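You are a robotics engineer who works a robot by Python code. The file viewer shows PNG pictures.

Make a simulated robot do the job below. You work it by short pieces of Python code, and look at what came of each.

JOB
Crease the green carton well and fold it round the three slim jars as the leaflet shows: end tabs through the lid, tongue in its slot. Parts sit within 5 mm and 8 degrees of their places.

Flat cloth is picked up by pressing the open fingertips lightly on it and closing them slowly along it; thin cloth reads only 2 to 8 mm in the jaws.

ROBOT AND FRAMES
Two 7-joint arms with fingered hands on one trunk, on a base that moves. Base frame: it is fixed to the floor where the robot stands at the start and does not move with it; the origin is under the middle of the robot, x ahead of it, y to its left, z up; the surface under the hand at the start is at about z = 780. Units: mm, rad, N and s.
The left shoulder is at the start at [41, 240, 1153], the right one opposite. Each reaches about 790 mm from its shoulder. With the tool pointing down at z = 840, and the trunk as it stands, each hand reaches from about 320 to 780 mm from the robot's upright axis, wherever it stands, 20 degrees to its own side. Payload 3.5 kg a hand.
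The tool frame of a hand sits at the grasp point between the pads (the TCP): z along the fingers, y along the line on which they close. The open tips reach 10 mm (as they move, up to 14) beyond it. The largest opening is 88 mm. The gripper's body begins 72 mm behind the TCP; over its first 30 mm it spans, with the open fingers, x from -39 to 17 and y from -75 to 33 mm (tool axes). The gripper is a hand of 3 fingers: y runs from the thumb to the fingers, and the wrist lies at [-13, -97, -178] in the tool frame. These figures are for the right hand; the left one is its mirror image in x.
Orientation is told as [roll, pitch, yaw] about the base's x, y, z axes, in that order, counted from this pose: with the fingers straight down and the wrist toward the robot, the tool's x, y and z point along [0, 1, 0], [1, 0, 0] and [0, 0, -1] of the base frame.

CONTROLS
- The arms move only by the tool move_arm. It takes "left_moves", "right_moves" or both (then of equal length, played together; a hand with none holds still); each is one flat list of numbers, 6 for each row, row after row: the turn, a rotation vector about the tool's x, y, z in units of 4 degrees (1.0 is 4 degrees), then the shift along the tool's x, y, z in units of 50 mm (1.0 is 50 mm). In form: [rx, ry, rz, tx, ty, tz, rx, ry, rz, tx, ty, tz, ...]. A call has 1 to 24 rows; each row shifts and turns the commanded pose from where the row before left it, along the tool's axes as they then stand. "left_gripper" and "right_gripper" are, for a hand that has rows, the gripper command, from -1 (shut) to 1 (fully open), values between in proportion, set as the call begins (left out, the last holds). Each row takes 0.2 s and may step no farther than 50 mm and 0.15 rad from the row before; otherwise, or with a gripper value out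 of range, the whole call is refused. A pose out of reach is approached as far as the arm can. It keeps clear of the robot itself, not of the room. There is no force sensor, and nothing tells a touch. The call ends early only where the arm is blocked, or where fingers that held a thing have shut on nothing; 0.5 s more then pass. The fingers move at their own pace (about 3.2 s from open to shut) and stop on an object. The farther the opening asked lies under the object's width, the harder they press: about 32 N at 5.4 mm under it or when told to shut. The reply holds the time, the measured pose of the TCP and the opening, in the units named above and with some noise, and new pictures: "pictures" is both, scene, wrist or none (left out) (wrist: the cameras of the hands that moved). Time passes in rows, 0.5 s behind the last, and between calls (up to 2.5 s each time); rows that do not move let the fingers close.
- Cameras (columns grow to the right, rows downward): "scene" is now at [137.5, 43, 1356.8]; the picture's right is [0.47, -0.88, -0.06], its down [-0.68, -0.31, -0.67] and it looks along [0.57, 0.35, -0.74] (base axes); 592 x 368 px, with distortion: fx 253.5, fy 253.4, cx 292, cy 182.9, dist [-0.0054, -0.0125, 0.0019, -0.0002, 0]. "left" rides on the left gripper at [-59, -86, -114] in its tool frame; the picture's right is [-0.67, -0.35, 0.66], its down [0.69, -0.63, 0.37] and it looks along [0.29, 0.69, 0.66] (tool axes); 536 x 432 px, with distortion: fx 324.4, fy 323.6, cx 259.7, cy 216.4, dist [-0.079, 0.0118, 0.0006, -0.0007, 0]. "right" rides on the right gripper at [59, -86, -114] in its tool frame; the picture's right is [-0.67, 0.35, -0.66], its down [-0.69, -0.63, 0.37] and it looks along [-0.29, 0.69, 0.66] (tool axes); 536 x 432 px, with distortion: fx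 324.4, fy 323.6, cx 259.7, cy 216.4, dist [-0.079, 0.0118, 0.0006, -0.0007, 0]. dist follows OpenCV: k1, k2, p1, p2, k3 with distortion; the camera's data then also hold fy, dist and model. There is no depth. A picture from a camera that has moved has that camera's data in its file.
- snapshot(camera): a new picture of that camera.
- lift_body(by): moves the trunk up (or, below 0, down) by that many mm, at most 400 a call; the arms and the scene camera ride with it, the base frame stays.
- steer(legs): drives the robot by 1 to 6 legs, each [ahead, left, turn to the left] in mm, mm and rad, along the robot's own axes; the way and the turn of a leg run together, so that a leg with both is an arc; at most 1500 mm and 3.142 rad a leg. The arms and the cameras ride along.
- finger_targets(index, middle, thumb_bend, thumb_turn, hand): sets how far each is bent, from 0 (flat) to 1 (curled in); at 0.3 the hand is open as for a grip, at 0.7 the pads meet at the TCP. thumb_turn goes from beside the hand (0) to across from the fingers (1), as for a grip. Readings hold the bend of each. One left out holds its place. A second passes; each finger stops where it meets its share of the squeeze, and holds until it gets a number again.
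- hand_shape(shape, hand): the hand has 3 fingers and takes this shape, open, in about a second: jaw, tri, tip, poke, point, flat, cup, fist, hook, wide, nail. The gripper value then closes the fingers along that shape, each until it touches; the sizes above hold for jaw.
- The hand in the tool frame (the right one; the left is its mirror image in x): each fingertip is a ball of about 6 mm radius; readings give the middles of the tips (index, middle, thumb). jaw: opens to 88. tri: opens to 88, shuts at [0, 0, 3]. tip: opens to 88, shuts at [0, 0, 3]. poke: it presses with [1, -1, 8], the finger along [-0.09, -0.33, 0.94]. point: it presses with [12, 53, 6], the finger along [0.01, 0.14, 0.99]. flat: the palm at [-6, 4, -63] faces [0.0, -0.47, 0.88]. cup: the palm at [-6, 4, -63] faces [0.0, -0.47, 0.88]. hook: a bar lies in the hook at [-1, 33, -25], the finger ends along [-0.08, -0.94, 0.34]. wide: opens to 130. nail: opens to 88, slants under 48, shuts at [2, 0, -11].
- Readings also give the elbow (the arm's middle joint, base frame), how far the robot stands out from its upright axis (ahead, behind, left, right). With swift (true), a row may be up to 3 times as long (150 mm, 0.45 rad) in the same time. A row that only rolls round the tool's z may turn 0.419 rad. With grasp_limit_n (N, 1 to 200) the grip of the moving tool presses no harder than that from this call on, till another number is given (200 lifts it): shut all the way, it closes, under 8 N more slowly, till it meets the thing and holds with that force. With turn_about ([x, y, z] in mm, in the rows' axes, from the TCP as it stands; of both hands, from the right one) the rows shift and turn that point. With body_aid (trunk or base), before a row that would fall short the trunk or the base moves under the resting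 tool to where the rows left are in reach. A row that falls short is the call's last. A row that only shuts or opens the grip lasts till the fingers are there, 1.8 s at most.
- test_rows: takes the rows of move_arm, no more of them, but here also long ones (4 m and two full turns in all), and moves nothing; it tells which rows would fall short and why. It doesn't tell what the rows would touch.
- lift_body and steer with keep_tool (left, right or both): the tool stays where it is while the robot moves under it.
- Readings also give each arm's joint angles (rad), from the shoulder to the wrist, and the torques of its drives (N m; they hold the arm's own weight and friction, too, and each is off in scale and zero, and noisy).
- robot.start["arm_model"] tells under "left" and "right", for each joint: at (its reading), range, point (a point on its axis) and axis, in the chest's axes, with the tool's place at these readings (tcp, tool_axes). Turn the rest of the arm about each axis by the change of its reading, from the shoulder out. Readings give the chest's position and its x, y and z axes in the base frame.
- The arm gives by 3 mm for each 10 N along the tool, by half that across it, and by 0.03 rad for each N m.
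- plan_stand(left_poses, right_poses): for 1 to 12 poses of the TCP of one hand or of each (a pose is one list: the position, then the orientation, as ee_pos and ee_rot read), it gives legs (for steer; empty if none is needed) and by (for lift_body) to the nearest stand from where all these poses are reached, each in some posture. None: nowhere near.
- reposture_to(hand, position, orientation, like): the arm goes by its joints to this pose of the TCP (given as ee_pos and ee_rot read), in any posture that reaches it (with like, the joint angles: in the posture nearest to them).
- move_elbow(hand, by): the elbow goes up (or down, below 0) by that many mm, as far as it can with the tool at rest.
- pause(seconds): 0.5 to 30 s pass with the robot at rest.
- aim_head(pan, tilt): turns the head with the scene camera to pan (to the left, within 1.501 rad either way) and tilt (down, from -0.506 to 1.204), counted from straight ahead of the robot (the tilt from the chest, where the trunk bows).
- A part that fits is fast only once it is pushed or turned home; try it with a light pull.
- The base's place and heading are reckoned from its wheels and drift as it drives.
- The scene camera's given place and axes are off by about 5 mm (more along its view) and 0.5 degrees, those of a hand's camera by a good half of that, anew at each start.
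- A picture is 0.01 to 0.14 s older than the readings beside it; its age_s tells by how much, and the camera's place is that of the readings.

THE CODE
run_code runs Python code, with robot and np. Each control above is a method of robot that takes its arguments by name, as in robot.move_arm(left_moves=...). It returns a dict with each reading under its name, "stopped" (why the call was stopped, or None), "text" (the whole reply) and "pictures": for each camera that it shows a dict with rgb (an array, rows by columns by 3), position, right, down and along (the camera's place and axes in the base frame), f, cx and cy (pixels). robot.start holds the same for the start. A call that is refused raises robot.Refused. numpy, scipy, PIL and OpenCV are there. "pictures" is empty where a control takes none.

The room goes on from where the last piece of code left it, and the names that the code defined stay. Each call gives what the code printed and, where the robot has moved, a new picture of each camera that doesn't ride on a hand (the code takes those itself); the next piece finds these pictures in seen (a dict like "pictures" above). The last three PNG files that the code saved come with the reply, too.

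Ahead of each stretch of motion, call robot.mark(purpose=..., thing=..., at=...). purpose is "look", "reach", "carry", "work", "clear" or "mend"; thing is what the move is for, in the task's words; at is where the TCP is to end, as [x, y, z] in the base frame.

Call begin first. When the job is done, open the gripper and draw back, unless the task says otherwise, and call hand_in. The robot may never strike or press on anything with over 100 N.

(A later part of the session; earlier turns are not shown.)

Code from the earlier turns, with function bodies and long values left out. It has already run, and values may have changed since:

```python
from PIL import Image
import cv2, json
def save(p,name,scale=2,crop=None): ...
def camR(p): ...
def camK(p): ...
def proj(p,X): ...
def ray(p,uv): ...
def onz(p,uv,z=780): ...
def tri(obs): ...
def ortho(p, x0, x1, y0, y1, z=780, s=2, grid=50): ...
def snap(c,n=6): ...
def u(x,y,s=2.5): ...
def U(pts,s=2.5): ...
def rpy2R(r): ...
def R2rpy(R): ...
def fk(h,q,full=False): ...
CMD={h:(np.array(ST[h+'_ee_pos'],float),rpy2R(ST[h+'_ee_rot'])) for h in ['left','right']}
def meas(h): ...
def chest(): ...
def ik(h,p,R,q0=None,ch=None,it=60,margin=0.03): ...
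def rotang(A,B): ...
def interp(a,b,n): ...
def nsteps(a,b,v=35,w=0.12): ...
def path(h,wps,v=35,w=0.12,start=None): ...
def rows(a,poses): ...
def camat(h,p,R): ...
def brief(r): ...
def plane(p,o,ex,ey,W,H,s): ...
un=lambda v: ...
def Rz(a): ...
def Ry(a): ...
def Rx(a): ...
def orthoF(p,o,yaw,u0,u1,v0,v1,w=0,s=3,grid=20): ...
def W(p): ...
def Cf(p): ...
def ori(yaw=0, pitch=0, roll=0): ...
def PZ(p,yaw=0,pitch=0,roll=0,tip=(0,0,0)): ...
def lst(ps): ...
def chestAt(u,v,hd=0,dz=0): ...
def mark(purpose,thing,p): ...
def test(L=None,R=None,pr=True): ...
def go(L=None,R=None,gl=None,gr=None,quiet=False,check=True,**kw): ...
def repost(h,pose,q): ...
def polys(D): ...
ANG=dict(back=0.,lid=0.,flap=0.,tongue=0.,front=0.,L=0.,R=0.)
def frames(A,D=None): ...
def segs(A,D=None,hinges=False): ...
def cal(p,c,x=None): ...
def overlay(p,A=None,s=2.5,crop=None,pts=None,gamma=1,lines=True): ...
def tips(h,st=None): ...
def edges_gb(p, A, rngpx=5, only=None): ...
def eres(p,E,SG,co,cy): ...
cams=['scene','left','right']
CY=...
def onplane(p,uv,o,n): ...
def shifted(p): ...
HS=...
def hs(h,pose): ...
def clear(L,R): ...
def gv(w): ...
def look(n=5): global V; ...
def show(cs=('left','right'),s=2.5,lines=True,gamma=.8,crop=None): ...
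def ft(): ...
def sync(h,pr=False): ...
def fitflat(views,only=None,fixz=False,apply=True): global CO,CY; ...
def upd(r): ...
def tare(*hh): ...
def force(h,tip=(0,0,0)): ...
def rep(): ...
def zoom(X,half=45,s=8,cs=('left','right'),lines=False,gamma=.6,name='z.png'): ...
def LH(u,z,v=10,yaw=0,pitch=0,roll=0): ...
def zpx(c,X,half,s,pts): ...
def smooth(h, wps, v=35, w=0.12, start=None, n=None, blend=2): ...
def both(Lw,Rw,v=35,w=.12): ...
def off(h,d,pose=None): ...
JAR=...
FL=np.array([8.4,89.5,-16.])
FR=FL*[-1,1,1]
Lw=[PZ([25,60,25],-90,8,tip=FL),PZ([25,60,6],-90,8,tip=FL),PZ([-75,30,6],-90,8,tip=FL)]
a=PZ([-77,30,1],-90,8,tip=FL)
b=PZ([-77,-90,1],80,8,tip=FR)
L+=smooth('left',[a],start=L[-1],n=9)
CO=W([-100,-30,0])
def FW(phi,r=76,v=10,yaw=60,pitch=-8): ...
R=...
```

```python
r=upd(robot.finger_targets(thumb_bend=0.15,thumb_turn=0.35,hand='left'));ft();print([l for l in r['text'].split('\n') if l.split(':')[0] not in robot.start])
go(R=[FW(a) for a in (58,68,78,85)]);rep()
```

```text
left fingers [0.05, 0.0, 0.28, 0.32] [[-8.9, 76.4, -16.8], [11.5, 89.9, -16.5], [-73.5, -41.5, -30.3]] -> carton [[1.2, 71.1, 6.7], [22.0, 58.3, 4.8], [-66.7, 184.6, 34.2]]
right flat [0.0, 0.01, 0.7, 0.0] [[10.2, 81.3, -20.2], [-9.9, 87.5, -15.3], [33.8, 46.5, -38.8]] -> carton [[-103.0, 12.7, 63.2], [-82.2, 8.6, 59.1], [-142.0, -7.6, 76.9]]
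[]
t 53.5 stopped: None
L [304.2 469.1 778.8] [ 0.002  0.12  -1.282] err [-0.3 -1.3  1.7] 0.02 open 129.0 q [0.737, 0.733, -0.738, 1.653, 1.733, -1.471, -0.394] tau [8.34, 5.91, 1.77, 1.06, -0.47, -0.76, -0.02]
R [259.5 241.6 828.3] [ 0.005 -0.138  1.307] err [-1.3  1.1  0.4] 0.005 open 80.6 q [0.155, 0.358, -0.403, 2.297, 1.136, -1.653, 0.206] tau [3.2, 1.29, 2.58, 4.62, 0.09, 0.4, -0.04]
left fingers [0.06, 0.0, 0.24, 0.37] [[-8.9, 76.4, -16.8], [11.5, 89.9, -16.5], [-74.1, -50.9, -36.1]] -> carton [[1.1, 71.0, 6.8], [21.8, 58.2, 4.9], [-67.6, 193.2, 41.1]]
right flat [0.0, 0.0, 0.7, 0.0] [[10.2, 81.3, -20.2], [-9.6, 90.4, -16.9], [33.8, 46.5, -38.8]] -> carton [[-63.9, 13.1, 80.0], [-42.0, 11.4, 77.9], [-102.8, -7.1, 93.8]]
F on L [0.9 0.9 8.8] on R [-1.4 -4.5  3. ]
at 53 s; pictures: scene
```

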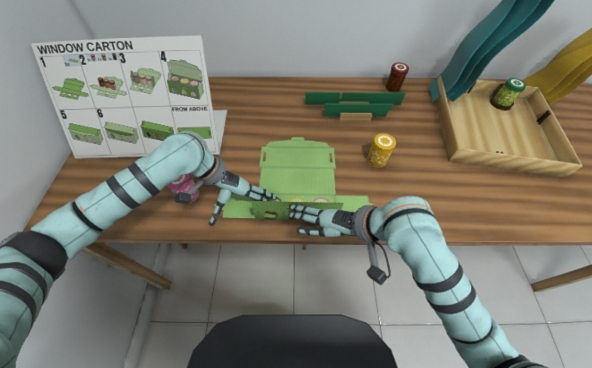

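```python
def escore(A,keys,cs=None,co=None,cy=None,d=1.2):
    co=CO if co is None else co;cy=CY if cy is None else cy
    X=[];T=[]
    for k,a,b in segs(A):
        if k in keys:
            l=np.linalg.norm(b-a);n=max(1,int(l/3))
            for s in (np.arange(n)+.5)/n: X.append(a+(b-a)*s);T.append((b-a)/l)
    X=np.array(X)@Rz(cy).T+co;T=np.array(T)@Rz(cy).T;out=[]
    for c in cs or cams:
        p=V[c];uv=proj(p,X);t=proj(p,X+T)-uv;ln=np.linalg.norm(t,axis=1)+1e-9;n=np.c_[-t[:,1],t[:,0]]/ln[:,None]
        H_,W_=p['rgb'].shape[:2];ok=(uv>3).all(1)&(uv[:,0]<W_-4)&(uv[:,1]<H_-4)
        if not ok.any(): out.append(0);continue
        if 'f32' not in p: p['f32']=p['rgb'].astype(np.float32)
        g=lambda q:cv2.remap(p['f32'],q[:,:1].astype(np.float32),q[:,1:].astype(np.float32),cv2.INTER_LINEAR)[:,0]
        a,b=g(uv[ok]+d*n[ok]),g(uv[ok]-d*n[ok])
        gr=lambda c_:(c_[:,1]>c_[:,0]*1.05)&(c_[:,1]>c_[:,2]*1.2)
        out.append(float((np.minimum(np.linalg.norm(a-b,axis=1),45)*(gr(a)|gr(b))*np.minimum(ln[ok],1.5)).sum()))
    return np.array(out)
CH={'back':['back','lid','flap','tongue'],'lid':['lid','flap','tongue'],'flap':['flap','tongue']}
def fitang(k,lo=0,hi=150,step=.5,keys=None,cs=None):
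    an=np.arange(lo,hi+.01,step);sc=np.array([escore({**ANG,k:a},keys or [k],cs) for a in an])
    ANG[k]=float(an[sc.sum(1).argmax()]);print(k,ANG[k],'per cam',an[sc.argmax(0)],'peak/median',(sc.max(0)/(np.median(sc,0)+1)).round(1));return ANG[k]
go(R=[FW(a) for a in (91,99,103)],quiet=True);look(2);fitang('front',90,120)
go(R=[FW(a) for a in (97,87,77,68,63)],quiet=True);look(3);fitang('front',50,110);ft();show()
```

```text
front 107.0 per cam [108. 107. 107.] peak/median [1.7 2.2 1.9]
front 68.5 per cam [69.5 82.  68. ] peak/median [1.7 3.8 3.8]
left fingers [0.07, 0.0, 0.24, 0.37] [[-9.4, 74.5, -16.2], [11.6, 91.4, -18.6], [-74.1, -50.9, -36.1]] -> carton [[0.5, 72.8, 6.2], [22.0, 56.3, 6.5], [-67.6, 193.0, 41.2]]
right flat [0.0, 0.0, 0.7, 0.0] [[10.2, 81.3, -20.2], [-9.6, 89.3, -16.6], [33.8, 46.5, -38.8]] -> carton [[-90.6, 13.5, 71.2], [-69.3, 10.8, 68.7], [-129.6, -6.7, 84.8]]
at 56 s; pictures: scene, left.png, right.png
```

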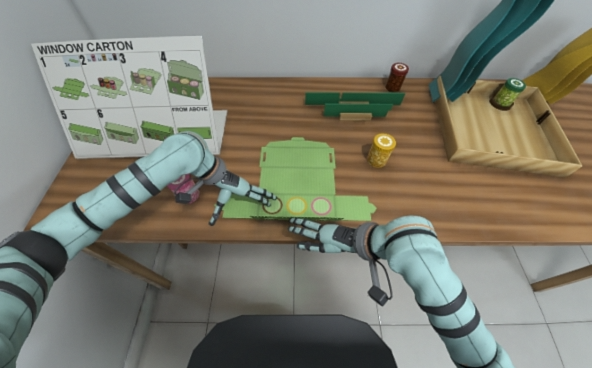

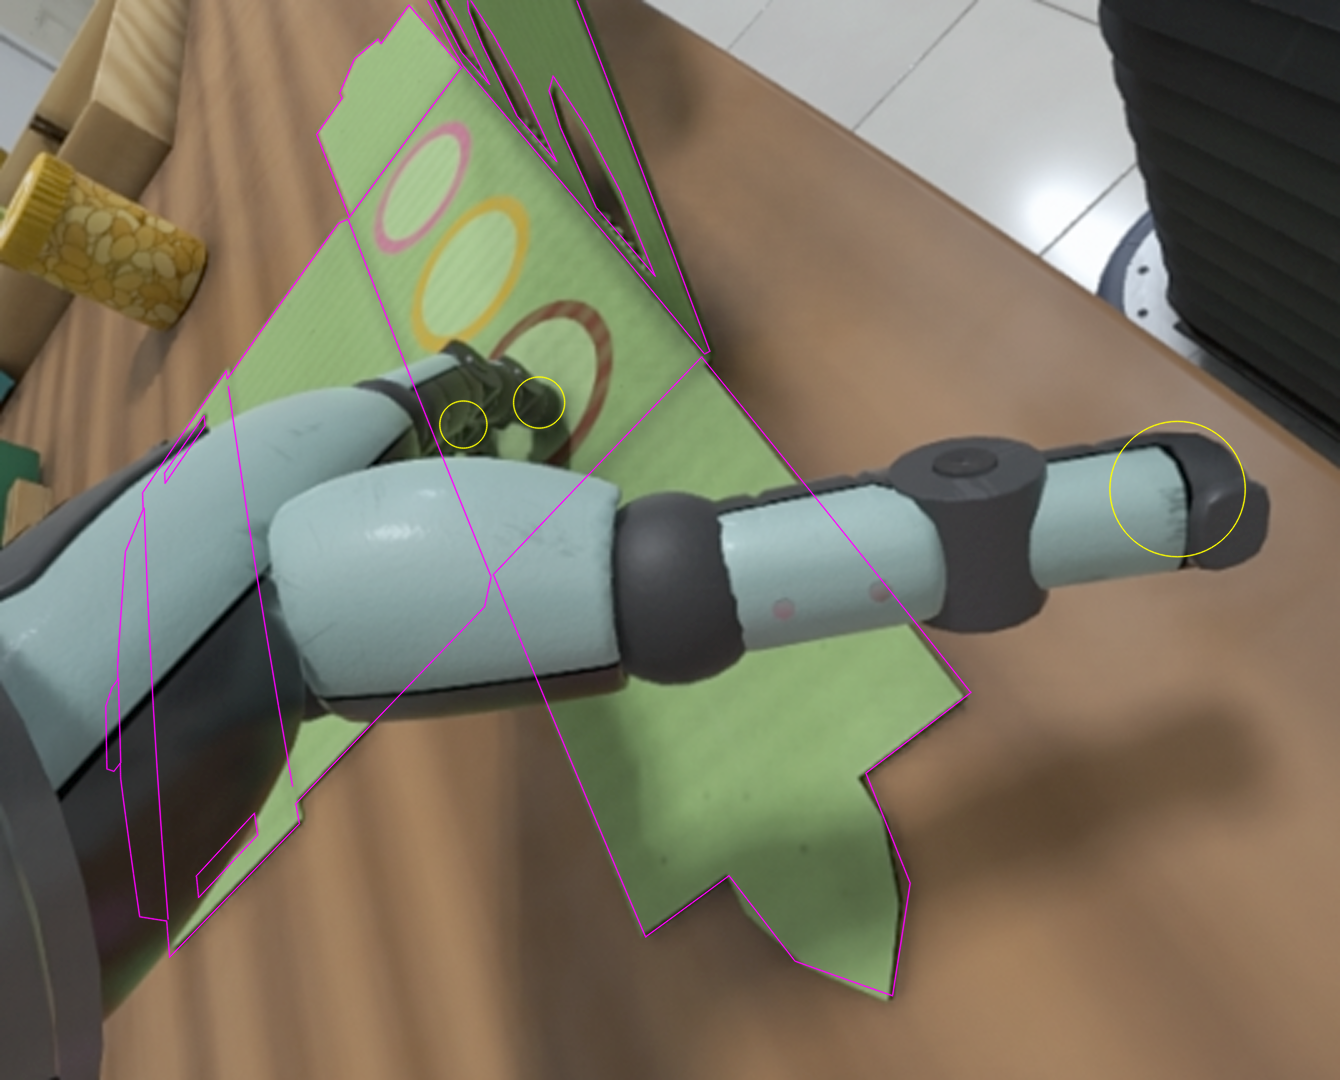

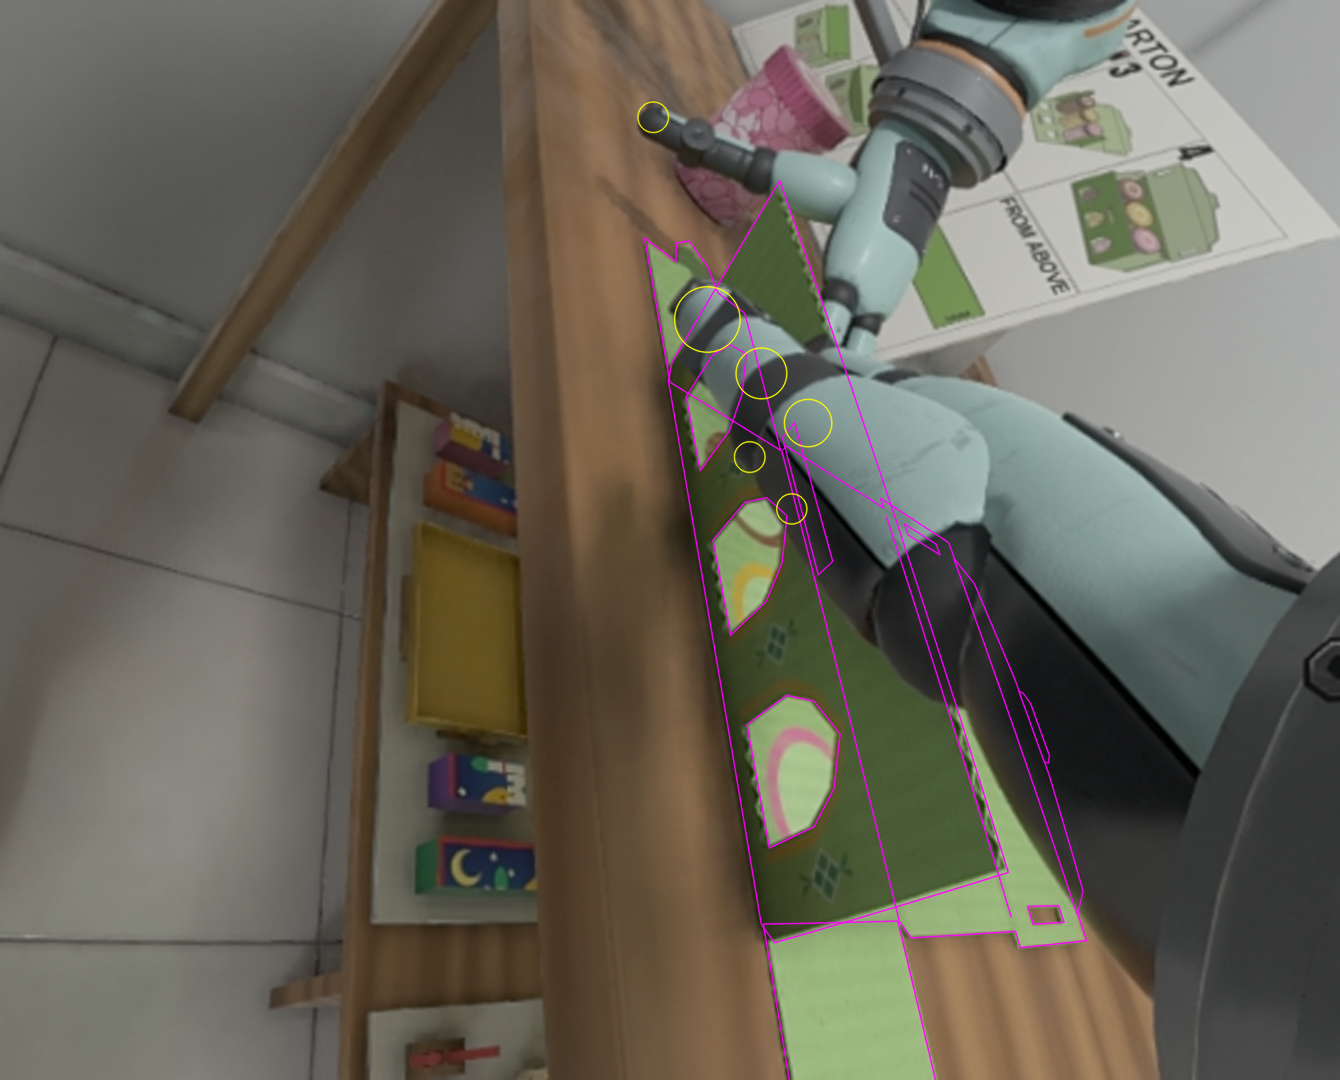

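```python
go(R=[FW(a) for a in (57,48,40,35)],quiet=True);look(3);fitang('front',30,80);ft();show(('left',))
```

```text
front 51.5 per cam [66.  52.  51.5] peak/median [1.8 2.9 3.3]
left fingers [0.07, 0.0, 0.24, 0.37] [[-9.4, 74.5, -16.2], [10.2, 90.0, -17.5], [-74.1, -50.9, -36.1]] -> carton [[0.6, 73.0, 6.3], [20.7, 58.0, 5.7], [-67.6, 193.1, 41.3]]
right flat [0.0, 0.0, 0.7, 0.0] [[10.2, 81.3, -20.2], [-9.6, 89.3, -16.6], [33.8, 46.5, -38.8]] -> carton [[-119.0, 12.7, 47.9], [-97.7, 10.0, 45.4], [-158.0, -7.5, 61.6]]
at 57 s; pictures: scene, left.png
```

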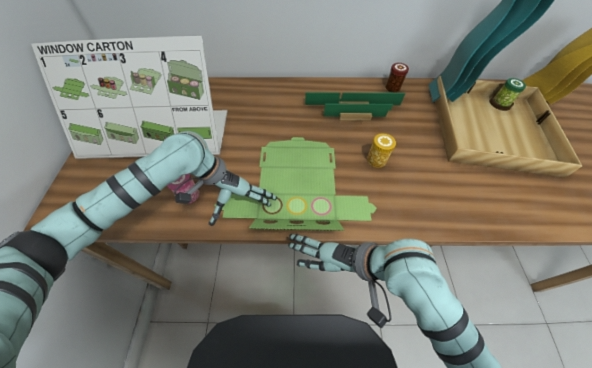

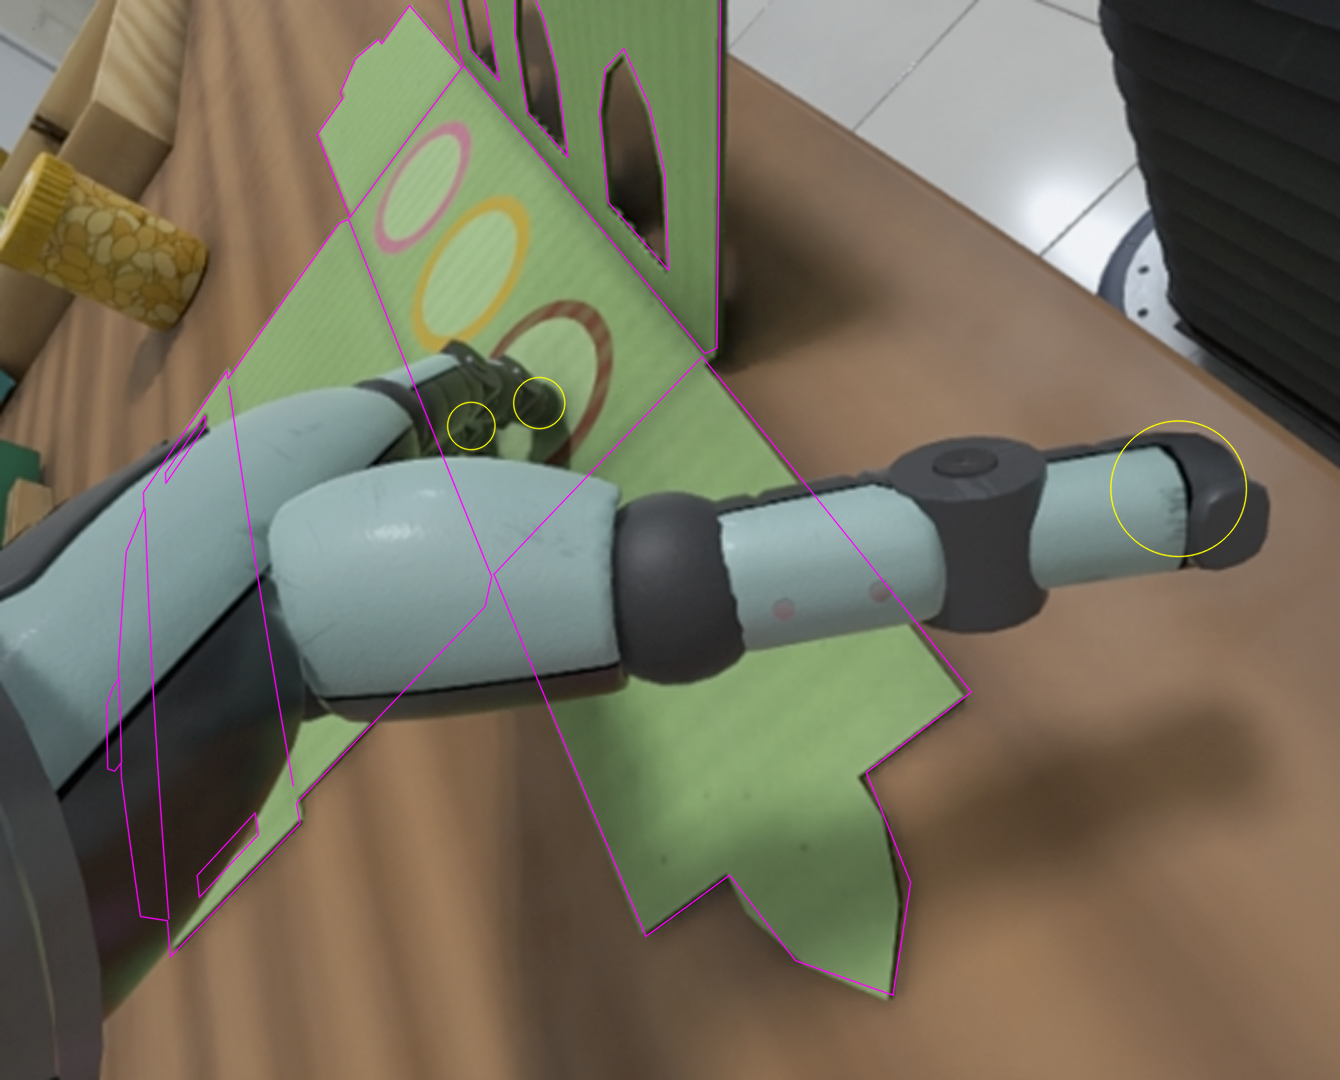

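```python
L=smooth('left',[off('left',[0,0,16]),PZ([15,108,17],-90,8,tip=FL),PZ([15,108,1.5],-90,8,tip=FL)],v=16)
def jarclear(h,ps):
    o={}
    for k,J in JAR.items():
        m=1e9
        for p in ps:
            s=hs(h,p);dr=np.maximum(np.linalg.norm(s[:,:2]-J[:2],axis=1)-28,0);dz=np.maximum(s[:,2]-J[2],0);m=min(m,(np.hypot(dr,dz)-HS[:,3]).min())
        o[k]=round(m)
    return o
print(jarclear('left',L))
mark('reach','left end wall of the green carton',L[-1][0])
go(L,quiet=True)
mark('work','front wall of the green carton',FW(136,73)[0])
go(R=[FW(a,r_) for a,r_ in ((42,77),(56,77),(72,77),(88,77),(104,76),(118,75),(130,74),(136,73))],quiet=True);look(2);fitang('front',120,160);rep();show(('left',));Image.open('left.png').save('a.png')
go(R=[FW(a,r_) for a,r_ in ((130,73.5),(118,74),(104,75),(90,76),(76,76),(64,76),(58,76))],quiet=True);look(3);fitang('front',50,110);show(('left',))
```

```text
{'yellow': 315, 'pink': 9, 'red': 606}
front 154.5 per cam [120. 154. 153.] peak/median [1.1 1.2 1.3]
left fingers [0.1, 0.0, 0.24, 0.37] [[-8.8, 73.1, -15.0], [10.4, 89.9, -18.5], [-74.1, -50.9, -36.1]] -> carton [[-1.4, 123.8, 8.1], [18.0, 106.9, 9.5], [-68.0, 243.6, 44.1]]
right flat [0.0, 0.0, 0.7, 0.0] [[10.2, 81.3, -20.2], [-7.0, 92.2, -18.5], [33.8, 46.5, -38.8]] -> carton [[-4.8, 12.3, 56.5], [15.6, 13.2, 56.5], [-43.9, -8.1, 69.8]]
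F on L [2.1 0.8 8.9] on R [-4.4 -6.8  6.6]
front 108.5 per cam [ 85.5 109.5  50. ] peak/median [1.3 2.1 1.8]
at 63 s; pictures: scene, a.png, left.png
```

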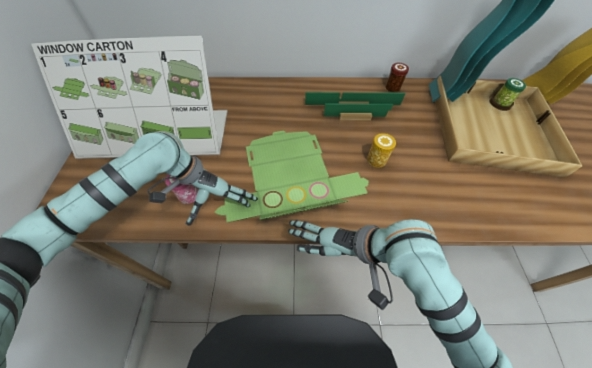

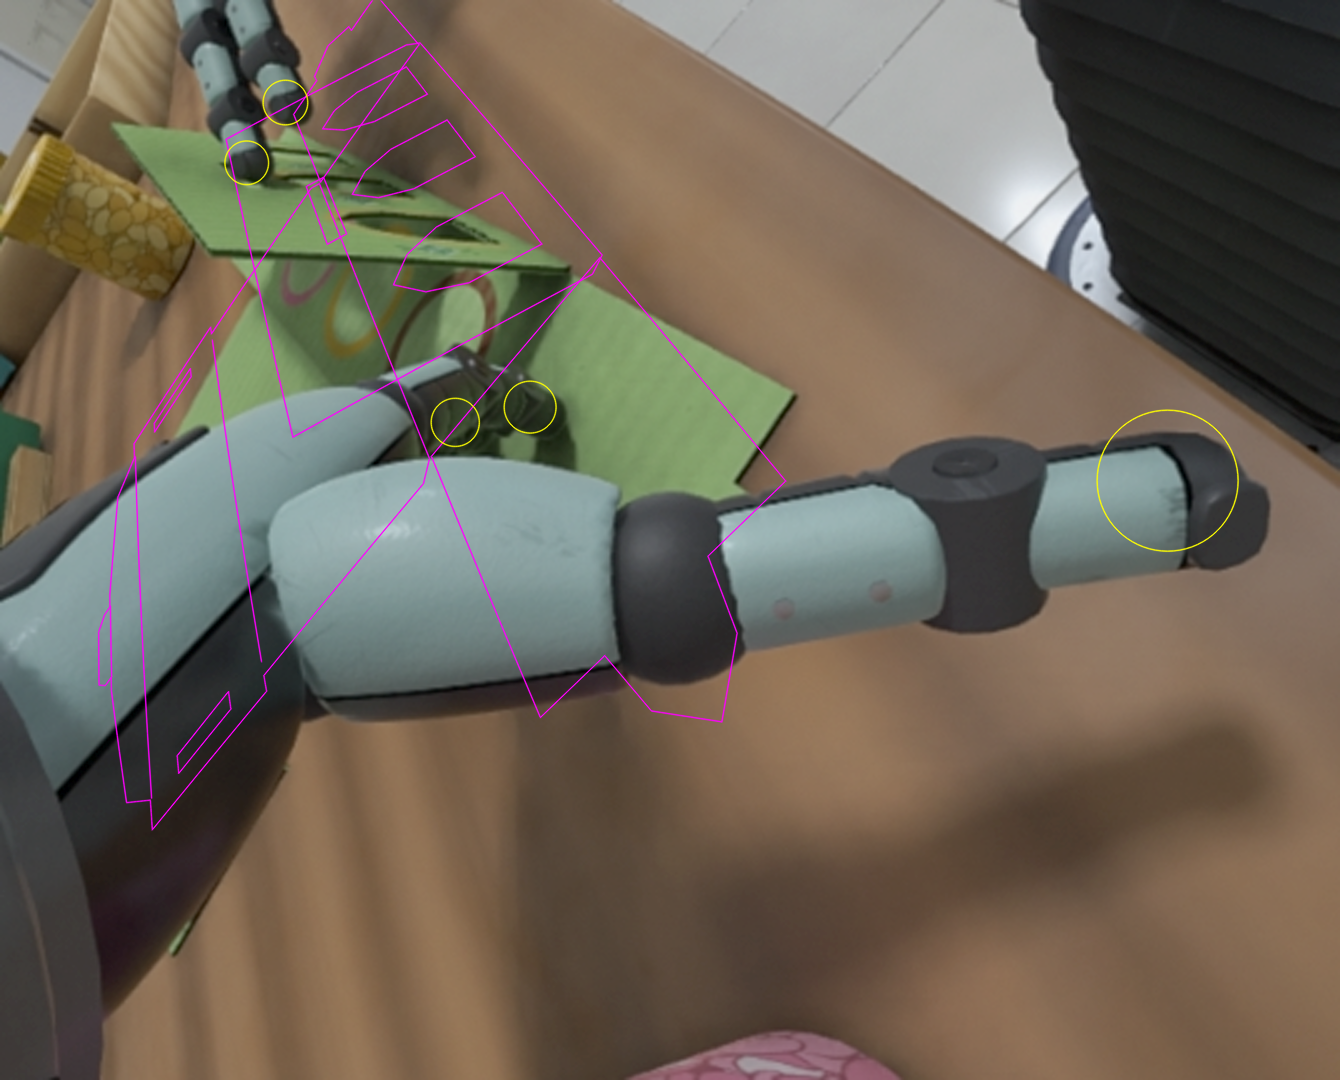

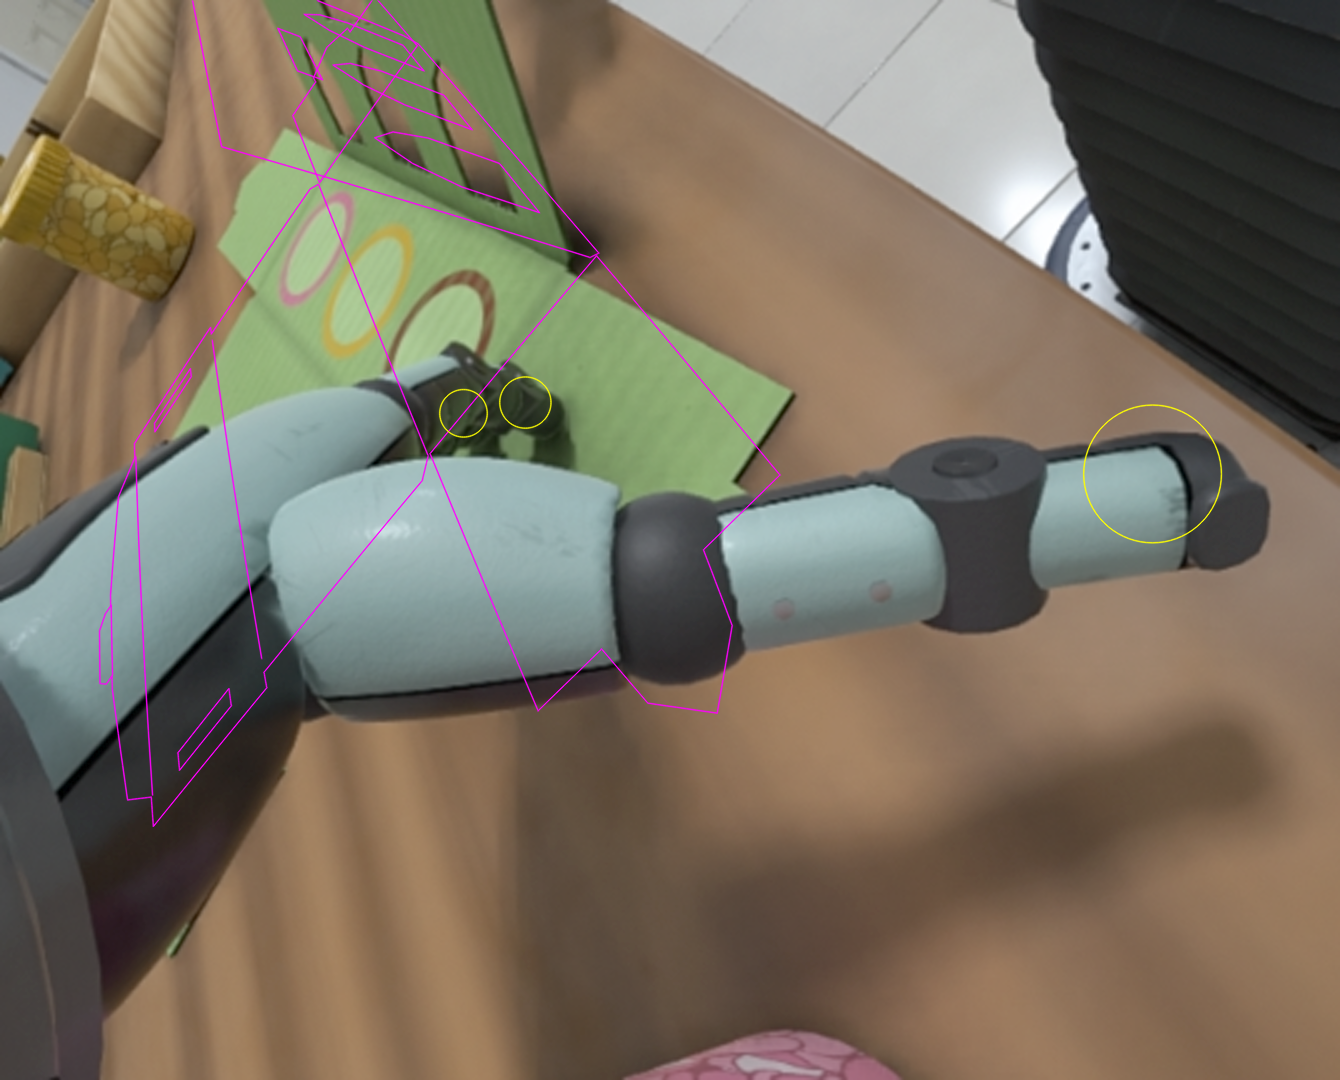

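```python
from scipy.optimize import minimize
ALL=['back','lid','flap','tongue','front','L','R']
def fitall(free=(),keys=None,cs=None,pose=True,ds=(4,2,1.2)):
    global CO,CY
    keys=keys or ALL;x=np.r_[0,0,0,[ANG[k] for k in free]].astype(float)
    def f(x,d): return escore({**ANG,**dict(zip(free,x[3:]))},keys,cs,CO+Rz(CY)@np.r_[x[:2],0],CY+np.radians(x[2]),d).sum()
    for d in ds:
        best=f(x,d);st=d*.8
        while st>d*.12:
            imp=False
            for i in range(0 if pose else 3,len(x)):
                for s in (1,-1):
                    y=x.copy();y[i]+=s*st*(.5 if i==2 else 1);v=f(y,d)
                    if v>best: best,x,imp=v,y,True
            if not imp: st/=2
    CO=CO+Rz(CY)@np.r_[x[:2],0];CY+=np.radians(x[2]);ANG.update({k:float(a) for k,a in zip(free,x[3:])})
    print('shift',x[:3].round(1),{k:round(ANG[k],1) for k in free},'CO',CO,round(CY,3))
c=onz(V['scene'],[(272.5,199.5),(318.5,190.5)],781);d=c[0]-c[1];CY=np.arctan2(-d[0],d[1]);CO=c.mean(0)-Rz(CY)@[3,0,1.5]
fitflat([V['scene'],V['left']],only=['back','lid','flap','L','R'],fixz=True)
fitang('front',50,120);fitall(['front'])
for a in range(120,150,2):
    o,e,t=frames({**ANG,'front':a})['front'];print(a,((proj(V['left'],W([o+e*87.2+t*101.4,o+e*87.2-t*101.4]))+.5)*2.5).round().ravel())
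show(cams);ft()
```

```text
fit n [136, 65] rms 0.48 shift [ 1.9  0.4 -0. ] deg 0.14 [365.249 332.901 779.499]
front 58.0 per cam [64.5 58.  59. ] peak/median [2.2 3.3 3.4]
shift [0.6 0.8 0. ] {'front': 58.2} CO [365.352 333.872 779.499] 0.505
120 [196. 267. 103. 133.]
122 [197. 282. 104. 142.]
124 [199. 297. 105. 150.]
126 [202. 312. 107. 159.]
128 [205. 326. 109. 167.]
130 [209. 340. 111. 175.]
132 [213. 354. 114. 183.]
134 [217. 367. 116. 191.]
136 [222. 380. 119. 199.]
138 [227. 392. 123. 207.]
140 [233. 404. 126. 215.]
142 [239. 416. 130. 222.]
144 [246. 427. 134. 229.]
146 [253. 438. 139. 236.]
148 [260. 448. 143. 243.]
left fingers [0.09, 0.0, 0.24, 0.37] [[-8.2, 74.3, -15.3], [8.3, 91.0, -17.1], [-74.1, -50.9, -36.1]] -> carton [[-3.0, 124.6, 8.1], [9.0, 104.4, 7.9], [-38.4, 258.5, 43.6]]
right flat [0.0, 0.01, 0.7, 0.0] [[10.2, 81.3, -20.2], [-9.0, 88.6, -17.1], [33.8, 46.5, -38.8]] -> carton [[-122.4, 39.8, 69.8], [-103.3, 32.0, 67.7], [-165.1, 29.7, 83.5]]
at 63 s; pictures: scene.png, left.png, right.png
```

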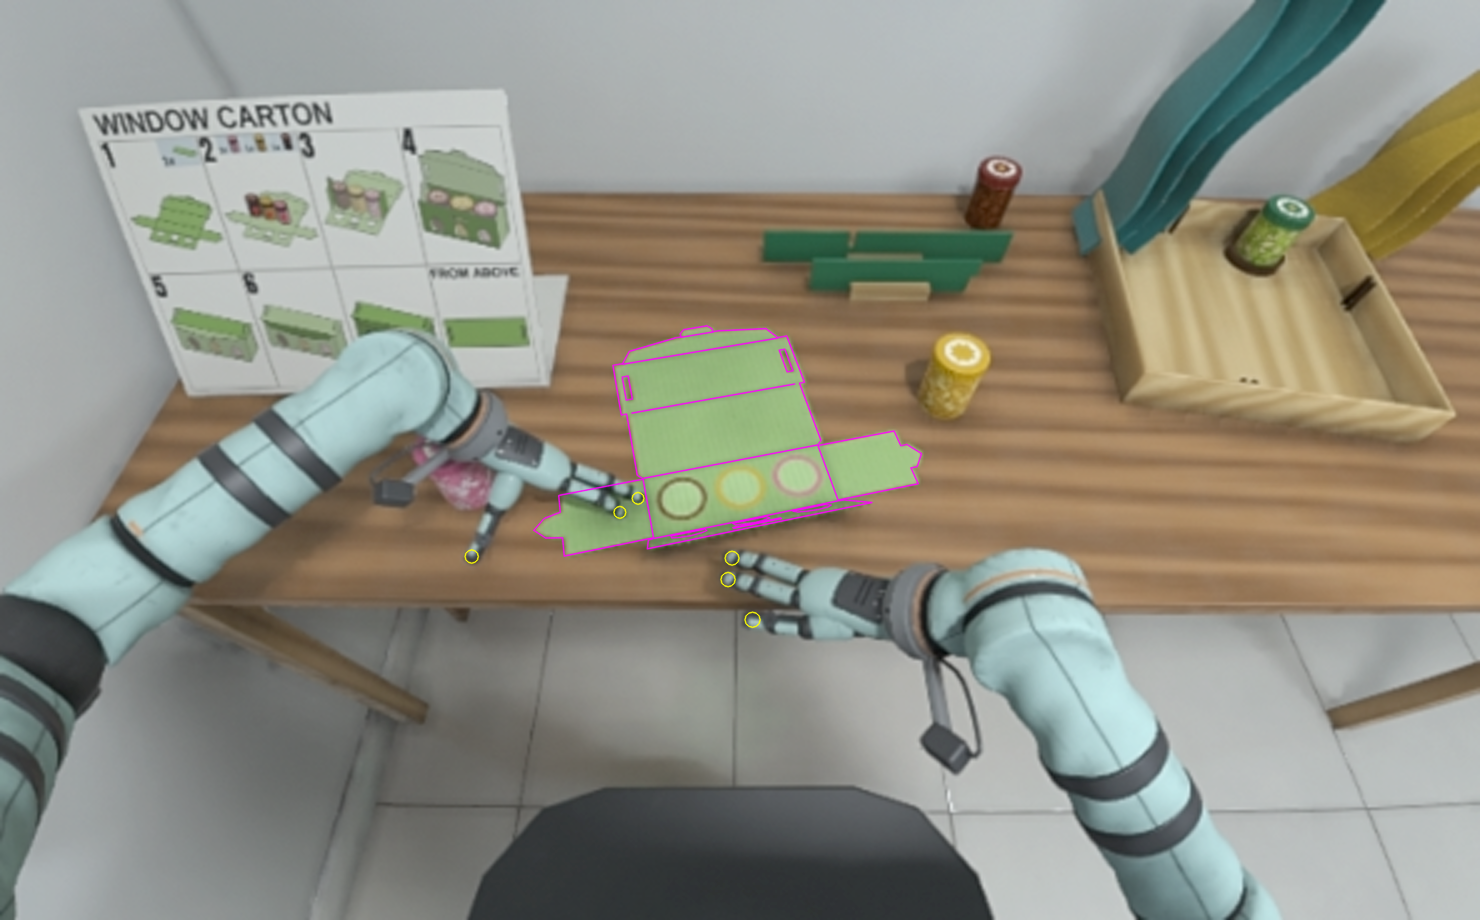

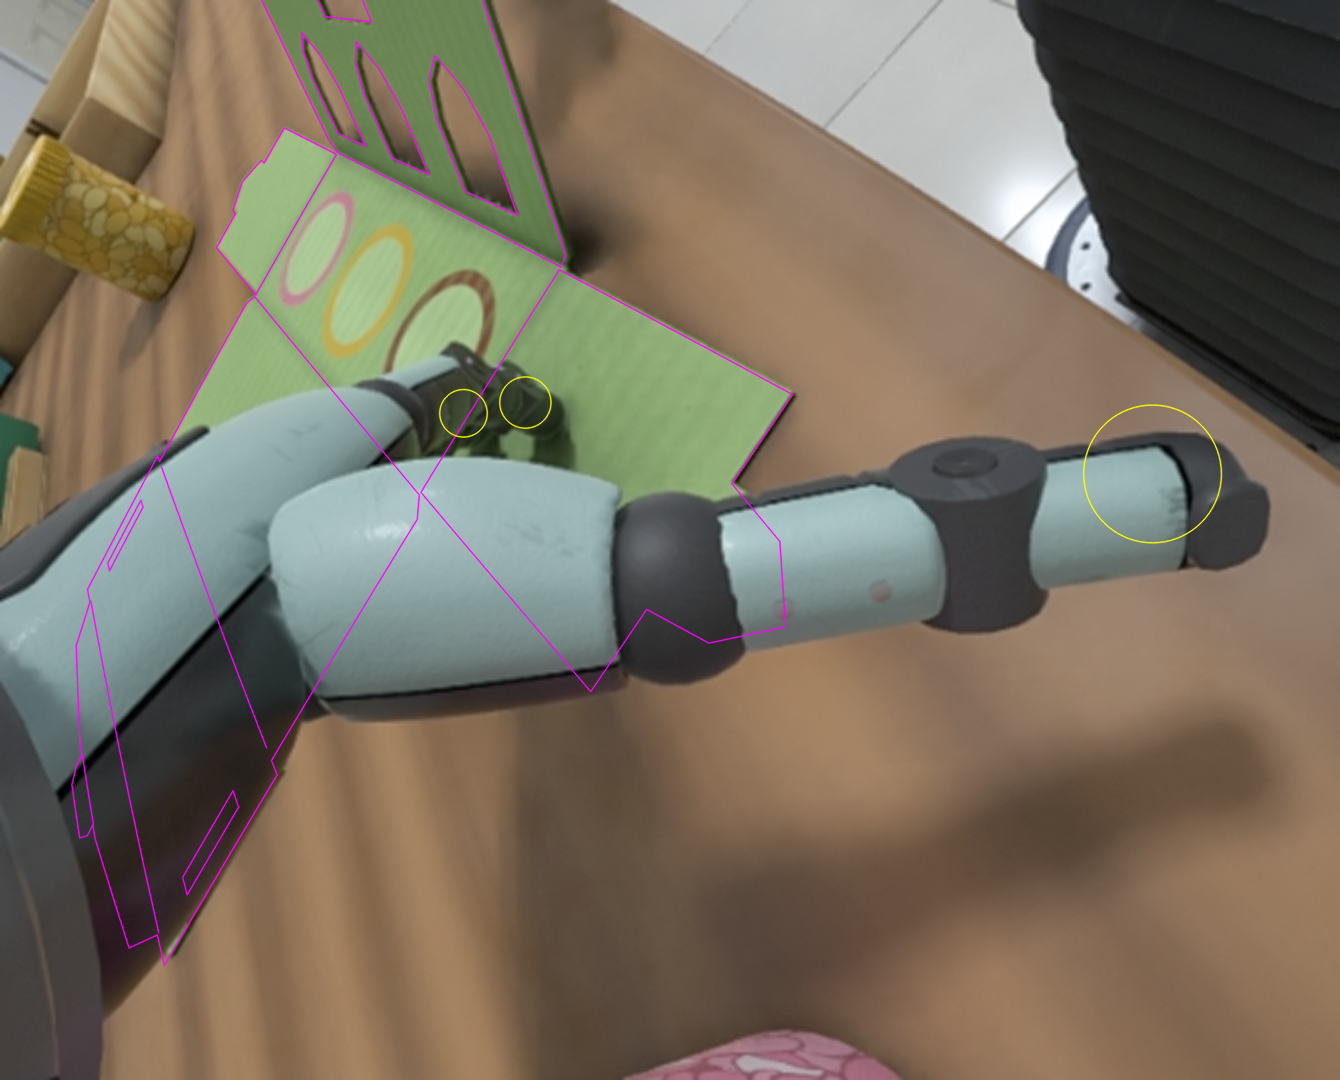

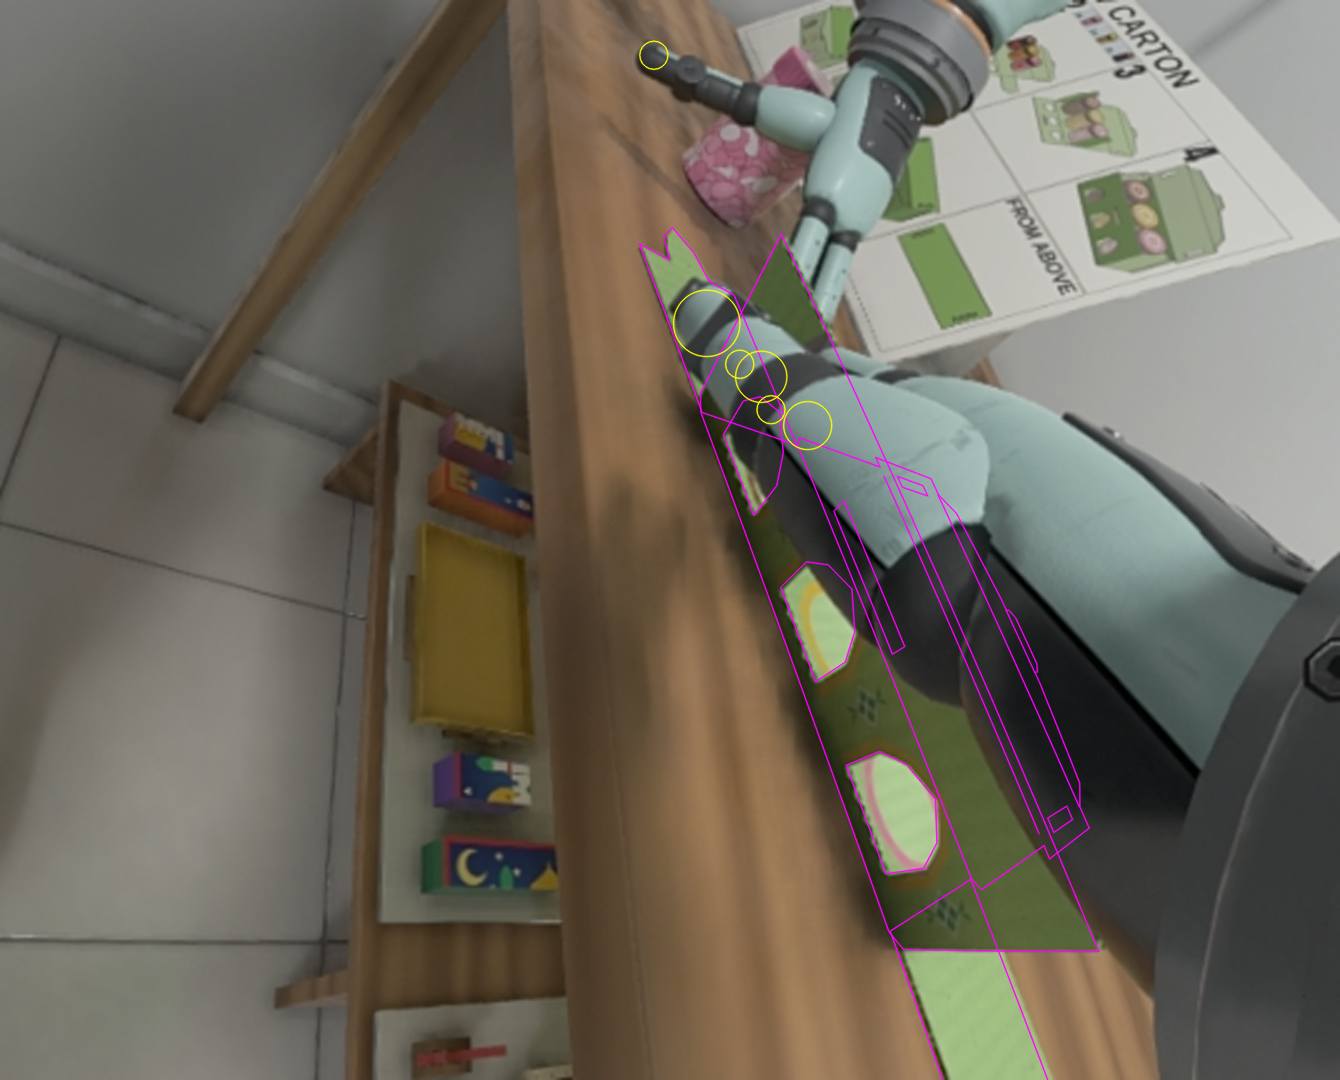

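```python
def FW(phi,r=76,v=80,yaw=48,pitch=-4): return PZ([-36-r*np.cos(np.radians(phi)),v,1+r*np.sin(np.radians(phi))],yaw,pitch,tip=FR)
R=smooth('right',[FW(45,77)],v=22)+[FW(a,r_) for a,r_ in ((56,77),(72,77),(88,76),(104,75),(118,74),(132,73),(144,72),(151,72))]
print(clear([CMD['left']],R))
mark('work','front wall of the green carton',R[-1][0])
go(R=R,quiet=True);look(2);fitang('front',130,170);fitall(['front']);rep();show(('left',));Image.open('left.png').save('a.png');tare('right')
go(R=[FW(a,r_) for a,r_ in ((144,72),(130,72),(114,73),(98,73),(82,73),(68,73),(60,73))],quiet=True);look(3);fitang('front',50,110);fitall(['front']);show(('left',))
```

```text
(84.0, 11, [14, 13])
front 169.0 per cam [151.  141.  169.5] peak/median [1.  4.3 1.2]
shift [14.3  4.4  0.9] {'front': 174.0} CO [375.754 344.652 779.499] 0.521
left fingers [0.11, 0.0, 0.24, 0.37] [[-5.3, 72.8, -13.9], [8.7, 89.7, -16.3], [-74.1, -50.9, -36.1]] -> carton [[-11.4, 121.0, 5.3], [-1.9, 101.0, 5.6], [-48.9, 254.3, 42.1]]
right flat [0.0, 0.0, 0.7, 0.0] [[10.2, 81.3, -20.2], [-3.8, 98.7, -29.6], [33.8, 46.5, -38.8]] -> carton [[-8.8, 81.6, 50.3], [12.3, 84.2, 61.8], [-51.2, 70.6, 64.5]]
F on L [4.1 0.4 8.6] on R [-10.1  -7.6  15.5]
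front 110.0 per cam [110.   72.5  65.5] peak/median [3.4 1.3 1.7]
shift [13.7  5.3 -2.6] {'front': 116.8} CO [384.989 356.043 779.499] 0.476
at 68 s; pictures: scene, a.png, left.png
```

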